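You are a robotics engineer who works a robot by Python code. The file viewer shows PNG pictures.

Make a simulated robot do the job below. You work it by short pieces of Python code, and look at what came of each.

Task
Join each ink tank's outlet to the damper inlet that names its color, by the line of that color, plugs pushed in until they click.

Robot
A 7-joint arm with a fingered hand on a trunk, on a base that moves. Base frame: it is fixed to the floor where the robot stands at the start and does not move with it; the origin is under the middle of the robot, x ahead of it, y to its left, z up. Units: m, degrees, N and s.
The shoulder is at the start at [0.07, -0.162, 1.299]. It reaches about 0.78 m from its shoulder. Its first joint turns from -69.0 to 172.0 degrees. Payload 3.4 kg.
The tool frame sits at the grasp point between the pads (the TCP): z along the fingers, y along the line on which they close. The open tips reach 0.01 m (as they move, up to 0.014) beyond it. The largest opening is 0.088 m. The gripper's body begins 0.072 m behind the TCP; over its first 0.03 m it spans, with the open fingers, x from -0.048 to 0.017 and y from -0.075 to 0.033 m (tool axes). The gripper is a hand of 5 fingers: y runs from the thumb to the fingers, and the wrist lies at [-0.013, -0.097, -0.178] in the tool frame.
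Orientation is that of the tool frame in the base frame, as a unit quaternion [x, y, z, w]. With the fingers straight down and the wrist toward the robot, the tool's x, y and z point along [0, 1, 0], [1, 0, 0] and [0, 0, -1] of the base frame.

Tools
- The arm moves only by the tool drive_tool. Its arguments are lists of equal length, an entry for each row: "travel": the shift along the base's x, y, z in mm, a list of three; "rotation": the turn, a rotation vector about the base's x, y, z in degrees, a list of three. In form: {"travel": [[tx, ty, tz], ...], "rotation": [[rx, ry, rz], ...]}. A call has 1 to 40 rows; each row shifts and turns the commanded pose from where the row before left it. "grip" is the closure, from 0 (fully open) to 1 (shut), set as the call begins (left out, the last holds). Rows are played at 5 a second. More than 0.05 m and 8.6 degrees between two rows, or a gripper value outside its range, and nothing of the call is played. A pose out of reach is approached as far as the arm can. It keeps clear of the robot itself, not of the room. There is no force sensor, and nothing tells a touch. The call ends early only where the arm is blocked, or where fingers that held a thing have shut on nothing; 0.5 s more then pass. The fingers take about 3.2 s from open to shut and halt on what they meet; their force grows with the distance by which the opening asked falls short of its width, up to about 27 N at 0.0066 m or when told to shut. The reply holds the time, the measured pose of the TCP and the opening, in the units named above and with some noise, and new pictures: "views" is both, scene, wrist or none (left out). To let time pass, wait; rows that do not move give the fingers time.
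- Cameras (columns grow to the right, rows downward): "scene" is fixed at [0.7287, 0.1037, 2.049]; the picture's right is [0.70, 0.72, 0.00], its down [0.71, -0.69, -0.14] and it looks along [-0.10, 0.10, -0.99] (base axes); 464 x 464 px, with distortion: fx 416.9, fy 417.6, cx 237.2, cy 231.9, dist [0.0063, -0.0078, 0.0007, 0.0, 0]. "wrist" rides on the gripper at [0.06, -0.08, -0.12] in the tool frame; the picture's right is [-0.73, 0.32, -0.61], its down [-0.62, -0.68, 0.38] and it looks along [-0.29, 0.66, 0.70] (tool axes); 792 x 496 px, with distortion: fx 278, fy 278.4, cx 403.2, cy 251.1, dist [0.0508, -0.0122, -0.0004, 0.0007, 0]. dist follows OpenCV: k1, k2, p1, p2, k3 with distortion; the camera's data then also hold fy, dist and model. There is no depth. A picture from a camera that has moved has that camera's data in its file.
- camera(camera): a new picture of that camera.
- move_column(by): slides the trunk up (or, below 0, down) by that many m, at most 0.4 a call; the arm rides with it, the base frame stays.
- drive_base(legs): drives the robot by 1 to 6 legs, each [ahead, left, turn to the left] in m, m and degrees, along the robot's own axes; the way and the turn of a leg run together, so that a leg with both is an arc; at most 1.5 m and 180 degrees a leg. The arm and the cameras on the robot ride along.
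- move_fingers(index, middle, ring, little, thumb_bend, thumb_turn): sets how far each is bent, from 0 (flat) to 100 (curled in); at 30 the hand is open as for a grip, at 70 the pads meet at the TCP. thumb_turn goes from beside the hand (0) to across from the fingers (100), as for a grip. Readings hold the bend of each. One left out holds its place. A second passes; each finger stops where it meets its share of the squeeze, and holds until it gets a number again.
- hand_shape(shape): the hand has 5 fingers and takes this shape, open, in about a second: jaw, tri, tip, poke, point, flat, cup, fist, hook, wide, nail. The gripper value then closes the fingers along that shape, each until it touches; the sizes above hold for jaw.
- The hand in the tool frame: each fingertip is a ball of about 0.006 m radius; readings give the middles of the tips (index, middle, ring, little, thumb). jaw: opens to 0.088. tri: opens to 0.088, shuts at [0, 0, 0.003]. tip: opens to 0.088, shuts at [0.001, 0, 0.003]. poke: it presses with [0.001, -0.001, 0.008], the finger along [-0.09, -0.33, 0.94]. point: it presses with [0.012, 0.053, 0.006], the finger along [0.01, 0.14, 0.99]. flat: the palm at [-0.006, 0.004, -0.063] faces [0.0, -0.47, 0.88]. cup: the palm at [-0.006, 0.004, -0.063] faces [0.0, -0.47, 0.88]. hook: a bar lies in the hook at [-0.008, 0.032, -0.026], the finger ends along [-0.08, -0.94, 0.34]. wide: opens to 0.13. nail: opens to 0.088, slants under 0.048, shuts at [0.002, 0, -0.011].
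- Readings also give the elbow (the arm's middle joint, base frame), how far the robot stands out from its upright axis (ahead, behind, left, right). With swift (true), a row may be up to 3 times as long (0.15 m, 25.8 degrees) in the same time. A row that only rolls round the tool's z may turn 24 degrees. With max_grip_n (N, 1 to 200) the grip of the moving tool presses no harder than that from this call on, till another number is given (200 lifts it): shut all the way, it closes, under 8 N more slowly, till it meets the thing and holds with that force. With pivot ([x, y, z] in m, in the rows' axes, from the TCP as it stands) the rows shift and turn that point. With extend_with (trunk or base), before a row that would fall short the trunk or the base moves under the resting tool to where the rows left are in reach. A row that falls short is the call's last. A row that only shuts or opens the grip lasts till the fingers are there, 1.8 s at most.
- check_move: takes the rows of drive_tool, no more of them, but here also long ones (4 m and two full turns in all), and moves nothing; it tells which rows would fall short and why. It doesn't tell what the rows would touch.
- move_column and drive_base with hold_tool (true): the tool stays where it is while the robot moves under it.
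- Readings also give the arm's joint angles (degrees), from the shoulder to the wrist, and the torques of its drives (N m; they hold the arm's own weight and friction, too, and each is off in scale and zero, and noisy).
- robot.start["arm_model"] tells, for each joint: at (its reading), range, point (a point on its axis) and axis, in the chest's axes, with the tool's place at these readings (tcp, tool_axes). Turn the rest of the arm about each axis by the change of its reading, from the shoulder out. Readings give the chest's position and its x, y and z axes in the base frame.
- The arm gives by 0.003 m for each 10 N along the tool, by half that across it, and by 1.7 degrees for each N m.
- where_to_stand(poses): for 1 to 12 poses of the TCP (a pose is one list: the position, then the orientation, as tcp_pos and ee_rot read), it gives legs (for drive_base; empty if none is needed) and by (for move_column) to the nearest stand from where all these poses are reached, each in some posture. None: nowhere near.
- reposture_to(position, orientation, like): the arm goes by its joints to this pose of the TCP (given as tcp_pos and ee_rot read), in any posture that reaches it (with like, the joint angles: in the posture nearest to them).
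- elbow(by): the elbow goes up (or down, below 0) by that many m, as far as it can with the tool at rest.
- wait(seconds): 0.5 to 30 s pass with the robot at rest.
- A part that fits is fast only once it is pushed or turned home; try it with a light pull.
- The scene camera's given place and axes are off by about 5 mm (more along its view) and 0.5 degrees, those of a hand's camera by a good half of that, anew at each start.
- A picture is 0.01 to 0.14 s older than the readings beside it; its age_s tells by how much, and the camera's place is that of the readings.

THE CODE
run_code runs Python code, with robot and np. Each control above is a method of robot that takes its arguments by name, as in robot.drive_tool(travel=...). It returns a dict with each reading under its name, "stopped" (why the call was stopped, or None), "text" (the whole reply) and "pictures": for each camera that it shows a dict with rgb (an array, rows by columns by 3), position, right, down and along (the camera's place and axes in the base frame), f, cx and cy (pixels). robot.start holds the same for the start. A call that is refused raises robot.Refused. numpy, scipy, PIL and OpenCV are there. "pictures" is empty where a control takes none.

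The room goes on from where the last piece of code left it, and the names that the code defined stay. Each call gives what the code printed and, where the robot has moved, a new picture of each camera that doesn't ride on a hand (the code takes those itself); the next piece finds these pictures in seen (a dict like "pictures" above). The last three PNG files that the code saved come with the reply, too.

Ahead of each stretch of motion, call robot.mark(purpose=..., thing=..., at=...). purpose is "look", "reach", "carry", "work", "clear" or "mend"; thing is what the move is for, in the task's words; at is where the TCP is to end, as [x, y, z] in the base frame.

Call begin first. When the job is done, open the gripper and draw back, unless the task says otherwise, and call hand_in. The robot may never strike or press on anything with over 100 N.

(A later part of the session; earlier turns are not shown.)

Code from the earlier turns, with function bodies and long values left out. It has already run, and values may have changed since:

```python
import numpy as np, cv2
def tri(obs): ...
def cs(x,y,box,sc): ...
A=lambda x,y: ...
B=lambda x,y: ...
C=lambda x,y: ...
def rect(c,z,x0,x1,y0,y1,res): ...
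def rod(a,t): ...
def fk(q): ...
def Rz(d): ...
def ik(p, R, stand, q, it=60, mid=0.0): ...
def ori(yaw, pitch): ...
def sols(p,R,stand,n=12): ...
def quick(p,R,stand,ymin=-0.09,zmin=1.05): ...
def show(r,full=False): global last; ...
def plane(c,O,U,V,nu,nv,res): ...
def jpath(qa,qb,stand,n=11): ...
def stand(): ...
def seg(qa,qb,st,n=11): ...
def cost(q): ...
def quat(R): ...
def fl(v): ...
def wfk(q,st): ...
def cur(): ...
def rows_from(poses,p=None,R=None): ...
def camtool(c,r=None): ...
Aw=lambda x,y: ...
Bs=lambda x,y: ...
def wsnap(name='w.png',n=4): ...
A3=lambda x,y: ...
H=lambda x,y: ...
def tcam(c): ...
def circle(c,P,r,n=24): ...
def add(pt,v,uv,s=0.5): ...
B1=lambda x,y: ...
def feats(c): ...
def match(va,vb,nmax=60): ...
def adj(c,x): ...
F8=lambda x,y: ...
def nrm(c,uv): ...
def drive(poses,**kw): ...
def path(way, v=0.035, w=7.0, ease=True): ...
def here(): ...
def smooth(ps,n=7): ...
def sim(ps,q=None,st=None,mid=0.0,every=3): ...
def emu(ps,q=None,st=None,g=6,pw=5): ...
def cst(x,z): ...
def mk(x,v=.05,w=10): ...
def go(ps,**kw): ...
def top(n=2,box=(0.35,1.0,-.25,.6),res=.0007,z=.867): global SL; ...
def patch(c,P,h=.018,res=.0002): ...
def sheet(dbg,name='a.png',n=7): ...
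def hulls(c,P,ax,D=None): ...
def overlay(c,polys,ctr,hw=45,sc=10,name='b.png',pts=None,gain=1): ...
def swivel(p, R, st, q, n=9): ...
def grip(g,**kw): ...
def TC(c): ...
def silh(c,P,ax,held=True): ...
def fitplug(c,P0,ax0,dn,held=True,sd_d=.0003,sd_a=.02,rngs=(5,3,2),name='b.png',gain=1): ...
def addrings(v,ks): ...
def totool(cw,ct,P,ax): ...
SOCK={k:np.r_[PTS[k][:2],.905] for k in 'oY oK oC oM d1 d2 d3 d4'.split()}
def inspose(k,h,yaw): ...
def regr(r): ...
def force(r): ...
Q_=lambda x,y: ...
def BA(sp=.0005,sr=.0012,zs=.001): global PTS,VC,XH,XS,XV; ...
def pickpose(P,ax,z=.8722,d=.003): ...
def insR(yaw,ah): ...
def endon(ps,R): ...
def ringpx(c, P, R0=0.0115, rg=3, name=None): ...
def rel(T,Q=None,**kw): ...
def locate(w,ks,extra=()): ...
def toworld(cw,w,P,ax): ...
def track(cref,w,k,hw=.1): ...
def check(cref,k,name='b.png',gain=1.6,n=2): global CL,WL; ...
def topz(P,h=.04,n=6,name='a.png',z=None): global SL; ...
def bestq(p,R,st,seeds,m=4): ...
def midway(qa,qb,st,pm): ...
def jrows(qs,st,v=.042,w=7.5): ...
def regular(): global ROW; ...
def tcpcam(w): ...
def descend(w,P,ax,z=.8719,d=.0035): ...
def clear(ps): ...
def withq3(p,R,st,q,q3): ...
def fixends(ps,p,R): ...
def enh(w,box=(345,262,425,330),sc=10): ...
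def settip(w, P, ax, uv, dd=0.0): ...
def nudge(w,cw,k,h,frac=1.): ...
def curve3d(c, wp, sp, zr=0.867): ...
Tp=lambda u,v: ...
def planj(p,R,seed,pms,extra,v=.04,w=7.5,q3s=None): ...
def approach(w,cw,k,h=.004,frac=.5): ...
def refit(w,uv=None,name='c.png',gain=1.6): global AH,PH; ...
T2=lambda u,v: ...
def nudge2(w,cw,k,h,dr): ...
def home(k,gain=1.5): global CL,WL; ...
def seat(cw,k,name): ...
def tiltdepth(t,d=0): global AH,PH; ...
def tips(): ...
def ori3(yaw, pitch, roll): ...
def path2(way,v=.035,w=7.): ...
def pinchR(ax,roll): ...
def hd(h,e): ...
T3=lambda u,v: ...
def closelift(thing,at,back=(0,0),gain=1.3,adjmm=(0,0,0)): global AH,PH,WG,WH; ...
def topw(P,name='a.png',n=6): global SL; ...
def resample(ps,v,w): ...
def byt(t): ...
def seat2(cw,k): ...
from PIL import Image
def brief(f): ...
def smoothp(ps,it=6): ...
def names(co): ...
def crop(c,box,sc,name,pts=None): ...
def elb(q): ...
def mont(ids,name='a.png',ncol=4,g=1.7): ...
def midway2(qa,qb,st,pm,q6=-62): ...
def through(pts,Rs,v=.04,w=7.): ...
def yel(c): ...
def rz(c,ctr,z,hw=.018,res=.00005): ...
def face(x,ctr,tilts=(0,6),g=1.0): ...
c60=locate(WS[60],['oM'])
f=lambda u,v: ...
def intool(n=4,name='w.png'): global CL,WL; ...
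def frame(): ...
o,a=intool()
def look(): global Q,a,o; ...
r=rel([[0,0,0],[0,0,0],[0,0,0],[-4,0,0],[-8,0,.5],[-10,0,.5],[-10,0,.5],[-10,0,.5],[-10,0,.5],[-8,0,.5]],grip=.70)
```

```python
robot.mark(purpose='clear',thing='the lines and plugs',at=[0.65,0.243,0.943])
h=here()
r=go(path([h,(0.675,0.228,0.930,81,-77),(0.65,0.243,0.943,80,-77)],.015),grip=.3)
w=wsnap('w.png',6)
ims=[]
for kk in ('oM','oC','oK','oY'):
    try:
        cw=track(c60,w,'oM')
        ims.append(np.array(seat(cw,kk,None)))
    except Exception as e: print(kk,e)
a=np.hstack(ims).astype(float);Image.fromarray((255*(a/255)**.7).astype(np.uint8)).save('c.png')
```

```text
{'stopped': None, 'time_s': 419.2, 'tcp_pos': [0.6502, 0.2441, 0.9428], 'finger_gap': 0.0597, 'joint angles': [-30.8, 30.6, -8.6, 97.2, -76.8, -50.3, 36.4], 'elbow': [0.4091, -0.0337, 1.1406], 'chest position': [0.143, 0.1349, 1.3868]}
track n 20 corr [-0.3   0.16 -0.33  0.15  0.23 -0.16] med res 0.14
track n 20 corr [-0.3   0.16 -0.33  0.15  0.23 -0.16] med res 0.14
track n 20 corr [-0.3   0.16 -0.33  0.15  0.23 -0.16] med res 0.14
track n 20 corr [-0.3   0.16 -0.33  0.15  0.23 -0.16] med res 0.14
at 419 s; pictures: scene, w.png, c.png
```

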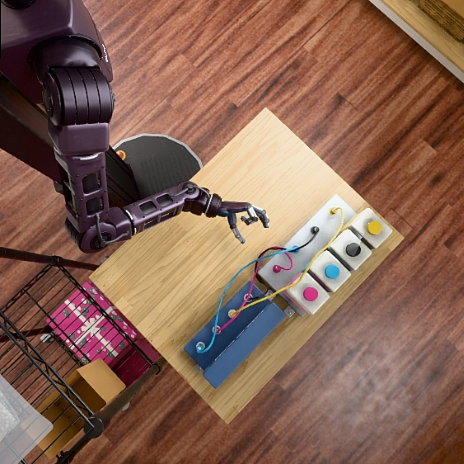

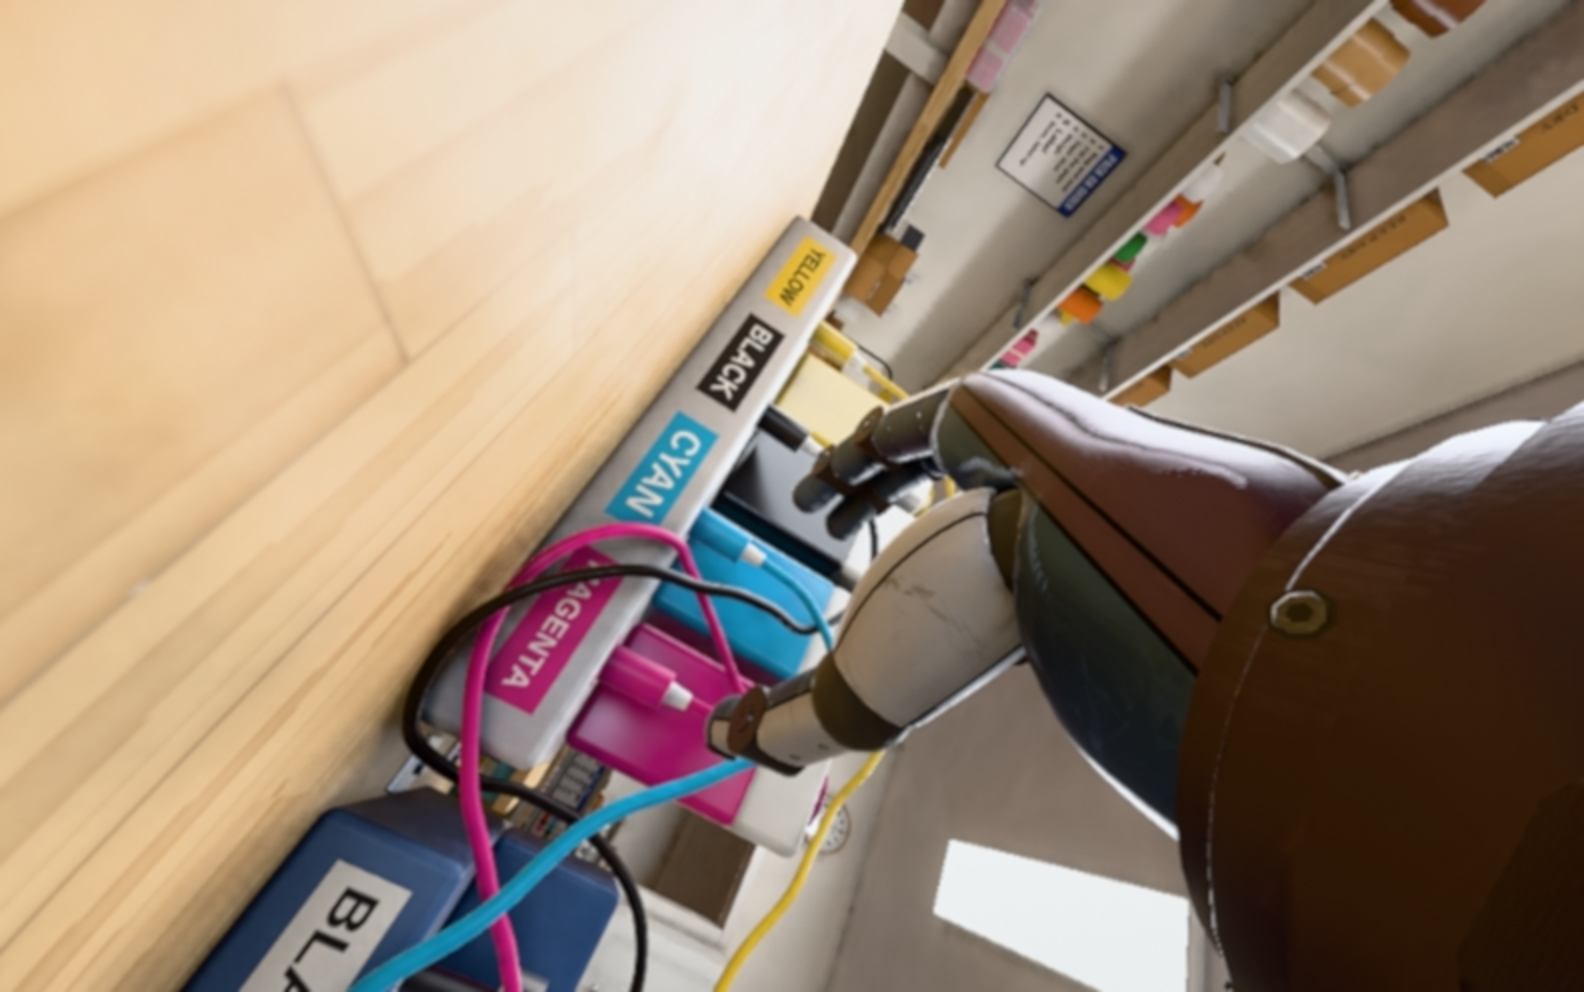

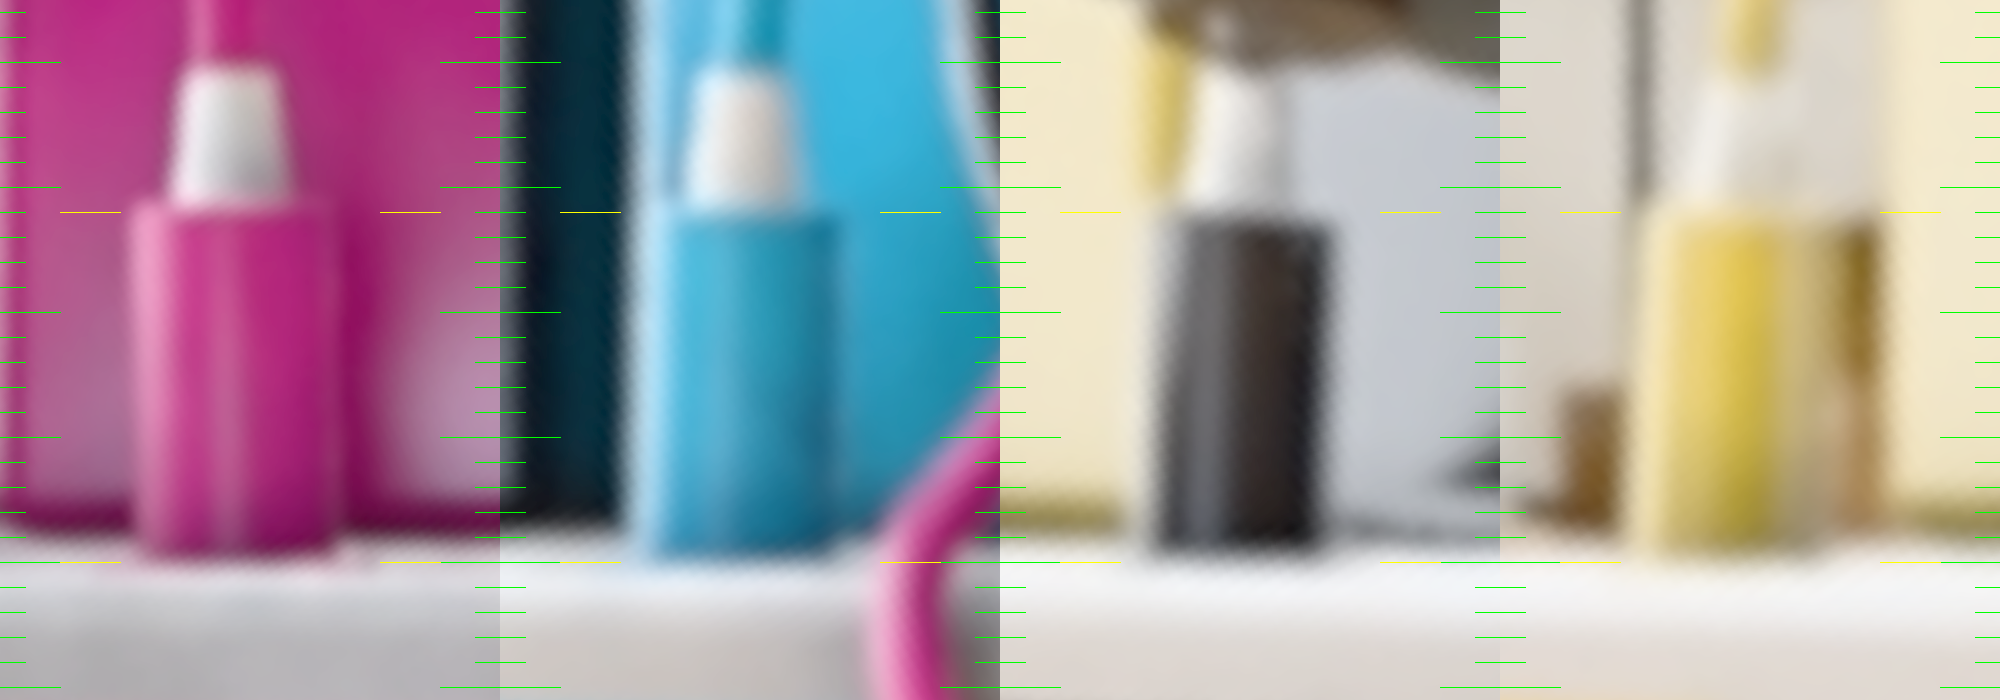

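```python
robot.mark(purpose='clear',thing='the lines and plugs',at=[0.57,0.21,0.975])
h=here()
ps=path([h,(0.61,0.232,0.957,68,-75),(0.57,0.21,0.975,54,-72)],.025)
print(robot.check_move(**rows_from(ps))['text'])
r=go(ps,grip=0)
w=wsnap('w.png',8)
cw=adj(w,XH)
ims=[np.array(seat(cw,kk,None)) for kk in ('d1','d2','d3','d4')]
a=np.hstack(ims).astype(float);Image.fromarray((255*(a/255)**.7).astype(np.uint8)).save('c.png')
top()
```

```text
every row is in reach
fingertips at the last pose, as now bent (base frame): [[0.593, 0.238, 0.966], [0.597, 0.235, 0.981], [0.536, 0.226, 1.009], [0.534, 0.227, 1.019], [0.55, 0.178, 0.974]]
{'stopped': None, 'time_s': 420.8, 'tcp_pos': [0.5703, 0.2073, 0.975], 'finger_gap': 0.0833, 'joint angles': [-31.9, 9.7, -4.6, 112.9, -72.6, -70.2, 16.5], 'elbow': [0.3056, -0.0114, 1.1138], 'chest position': [0.142, 0.1349, 1.3872]}
at 421 s; pictures: scene, w.png, c.png, a.png
```

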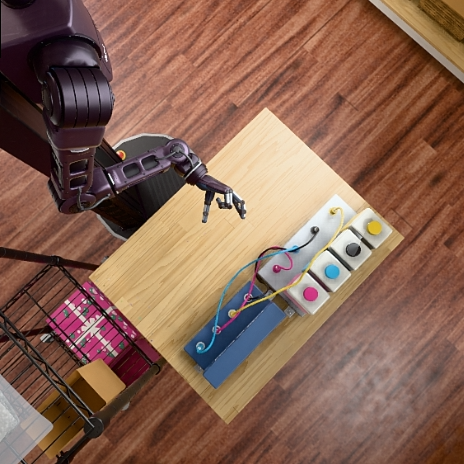

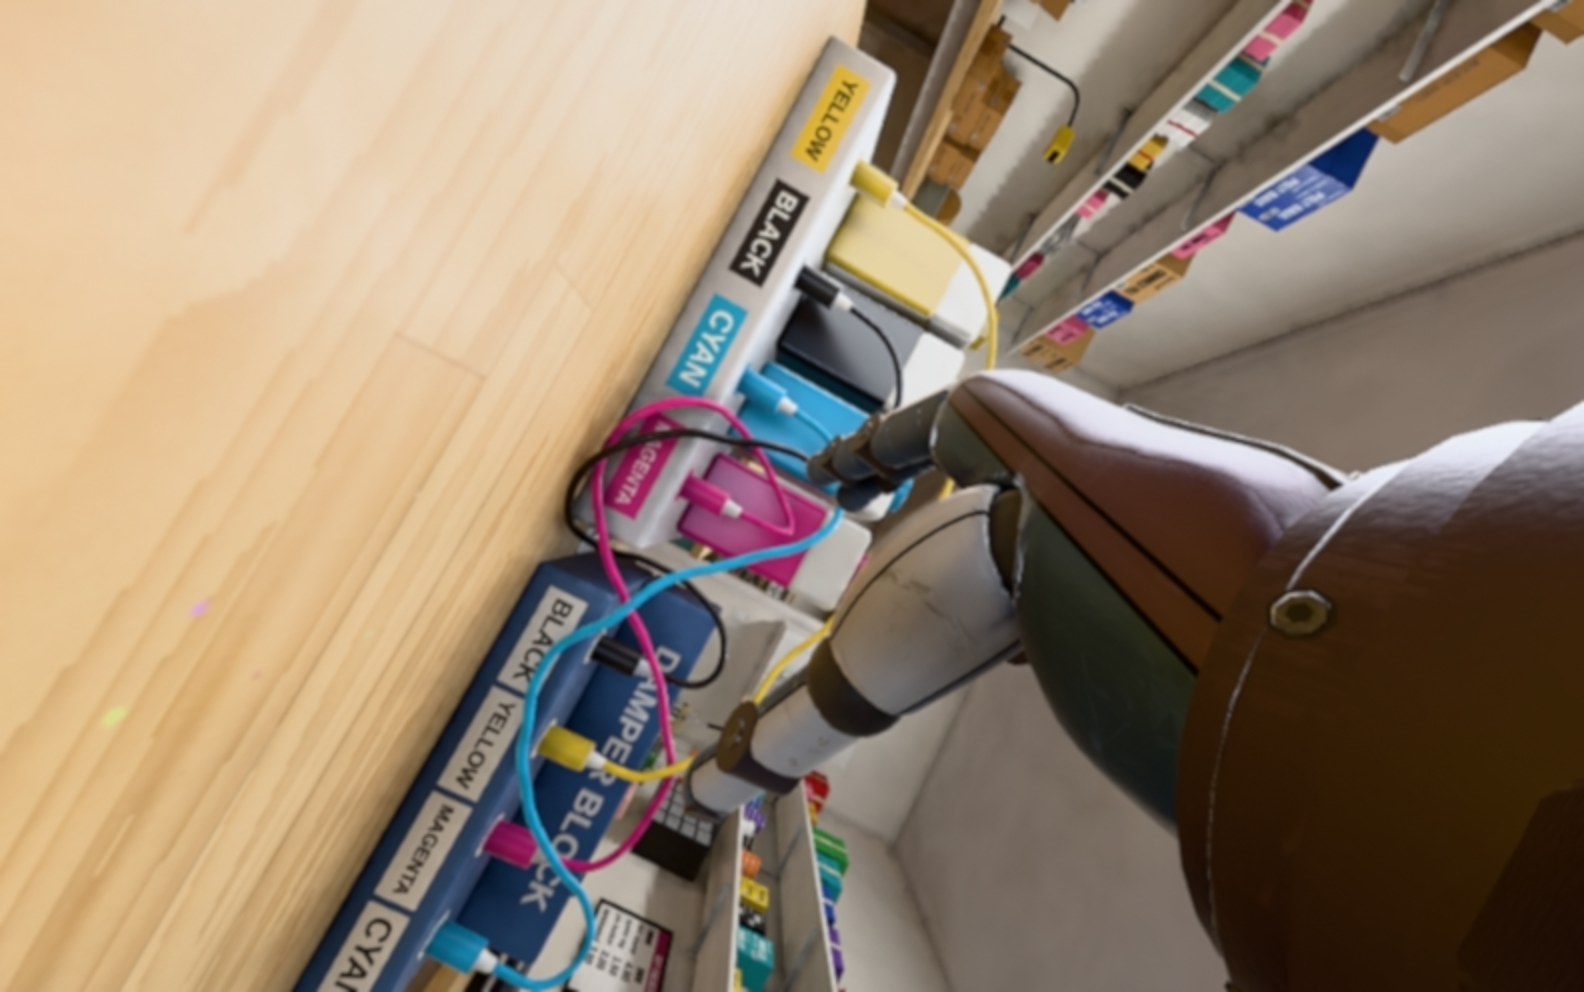

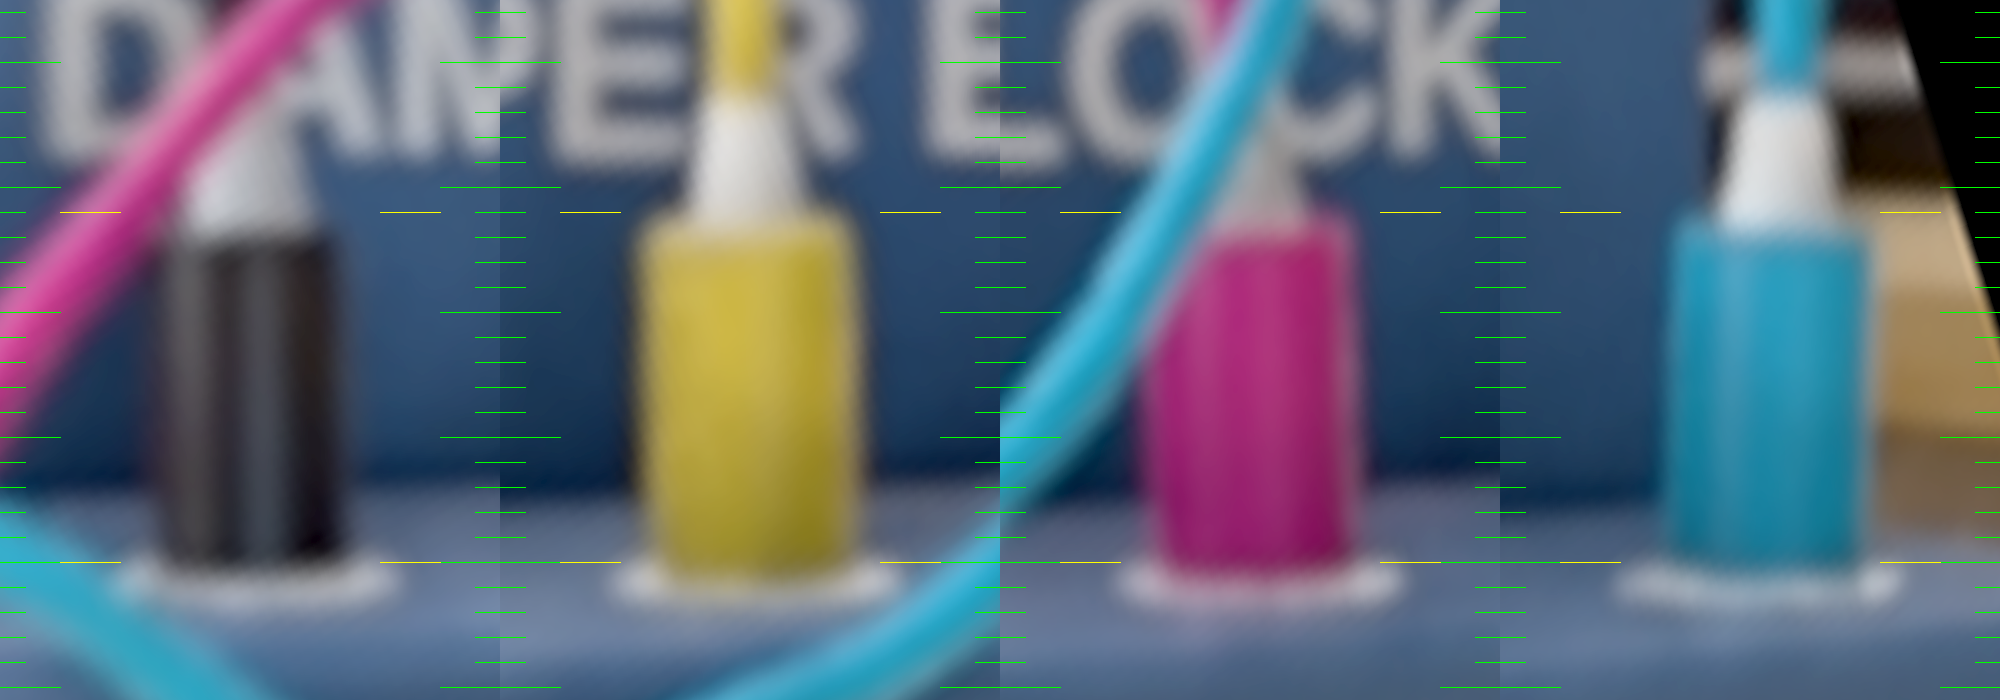

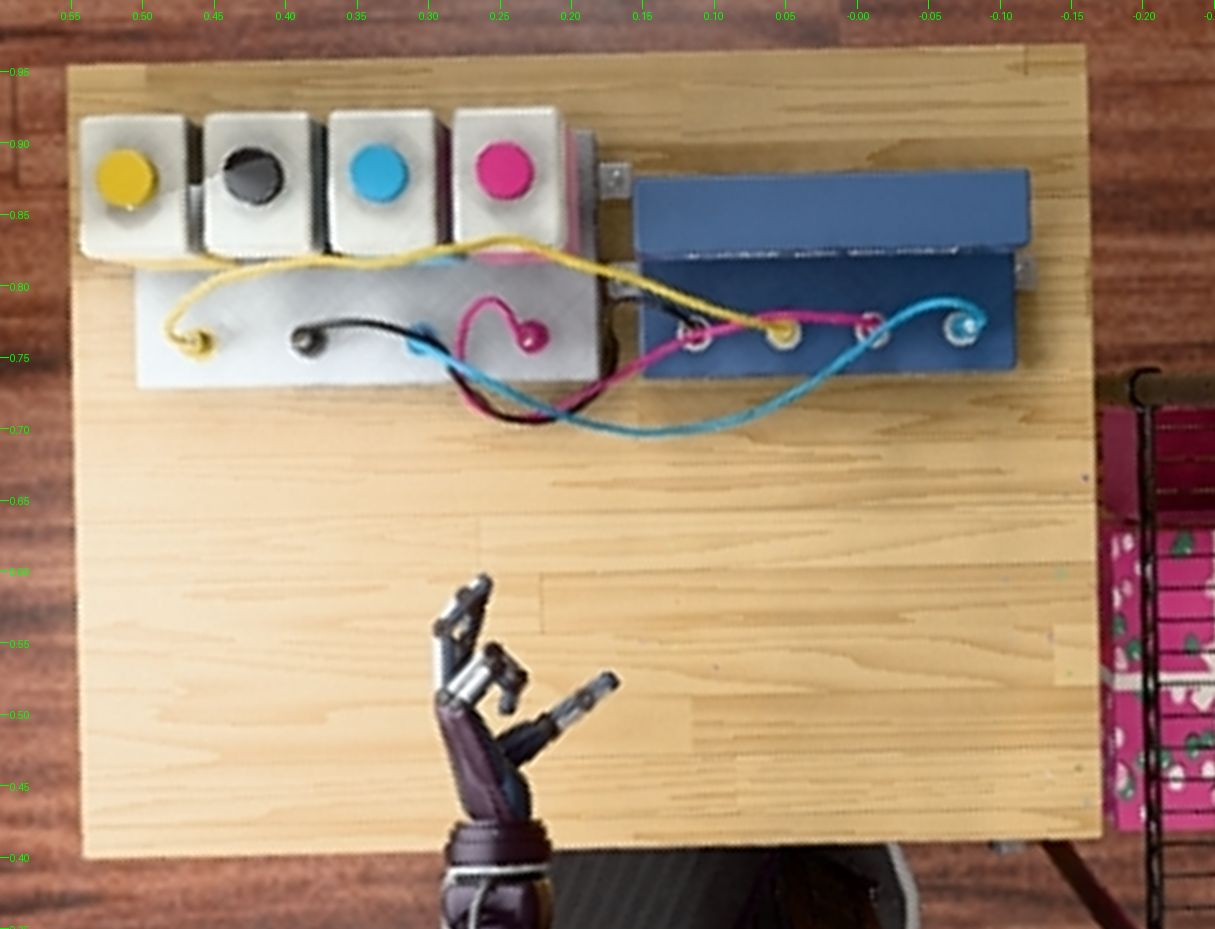

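Request:
hand_in()

```text
Handed in.
```

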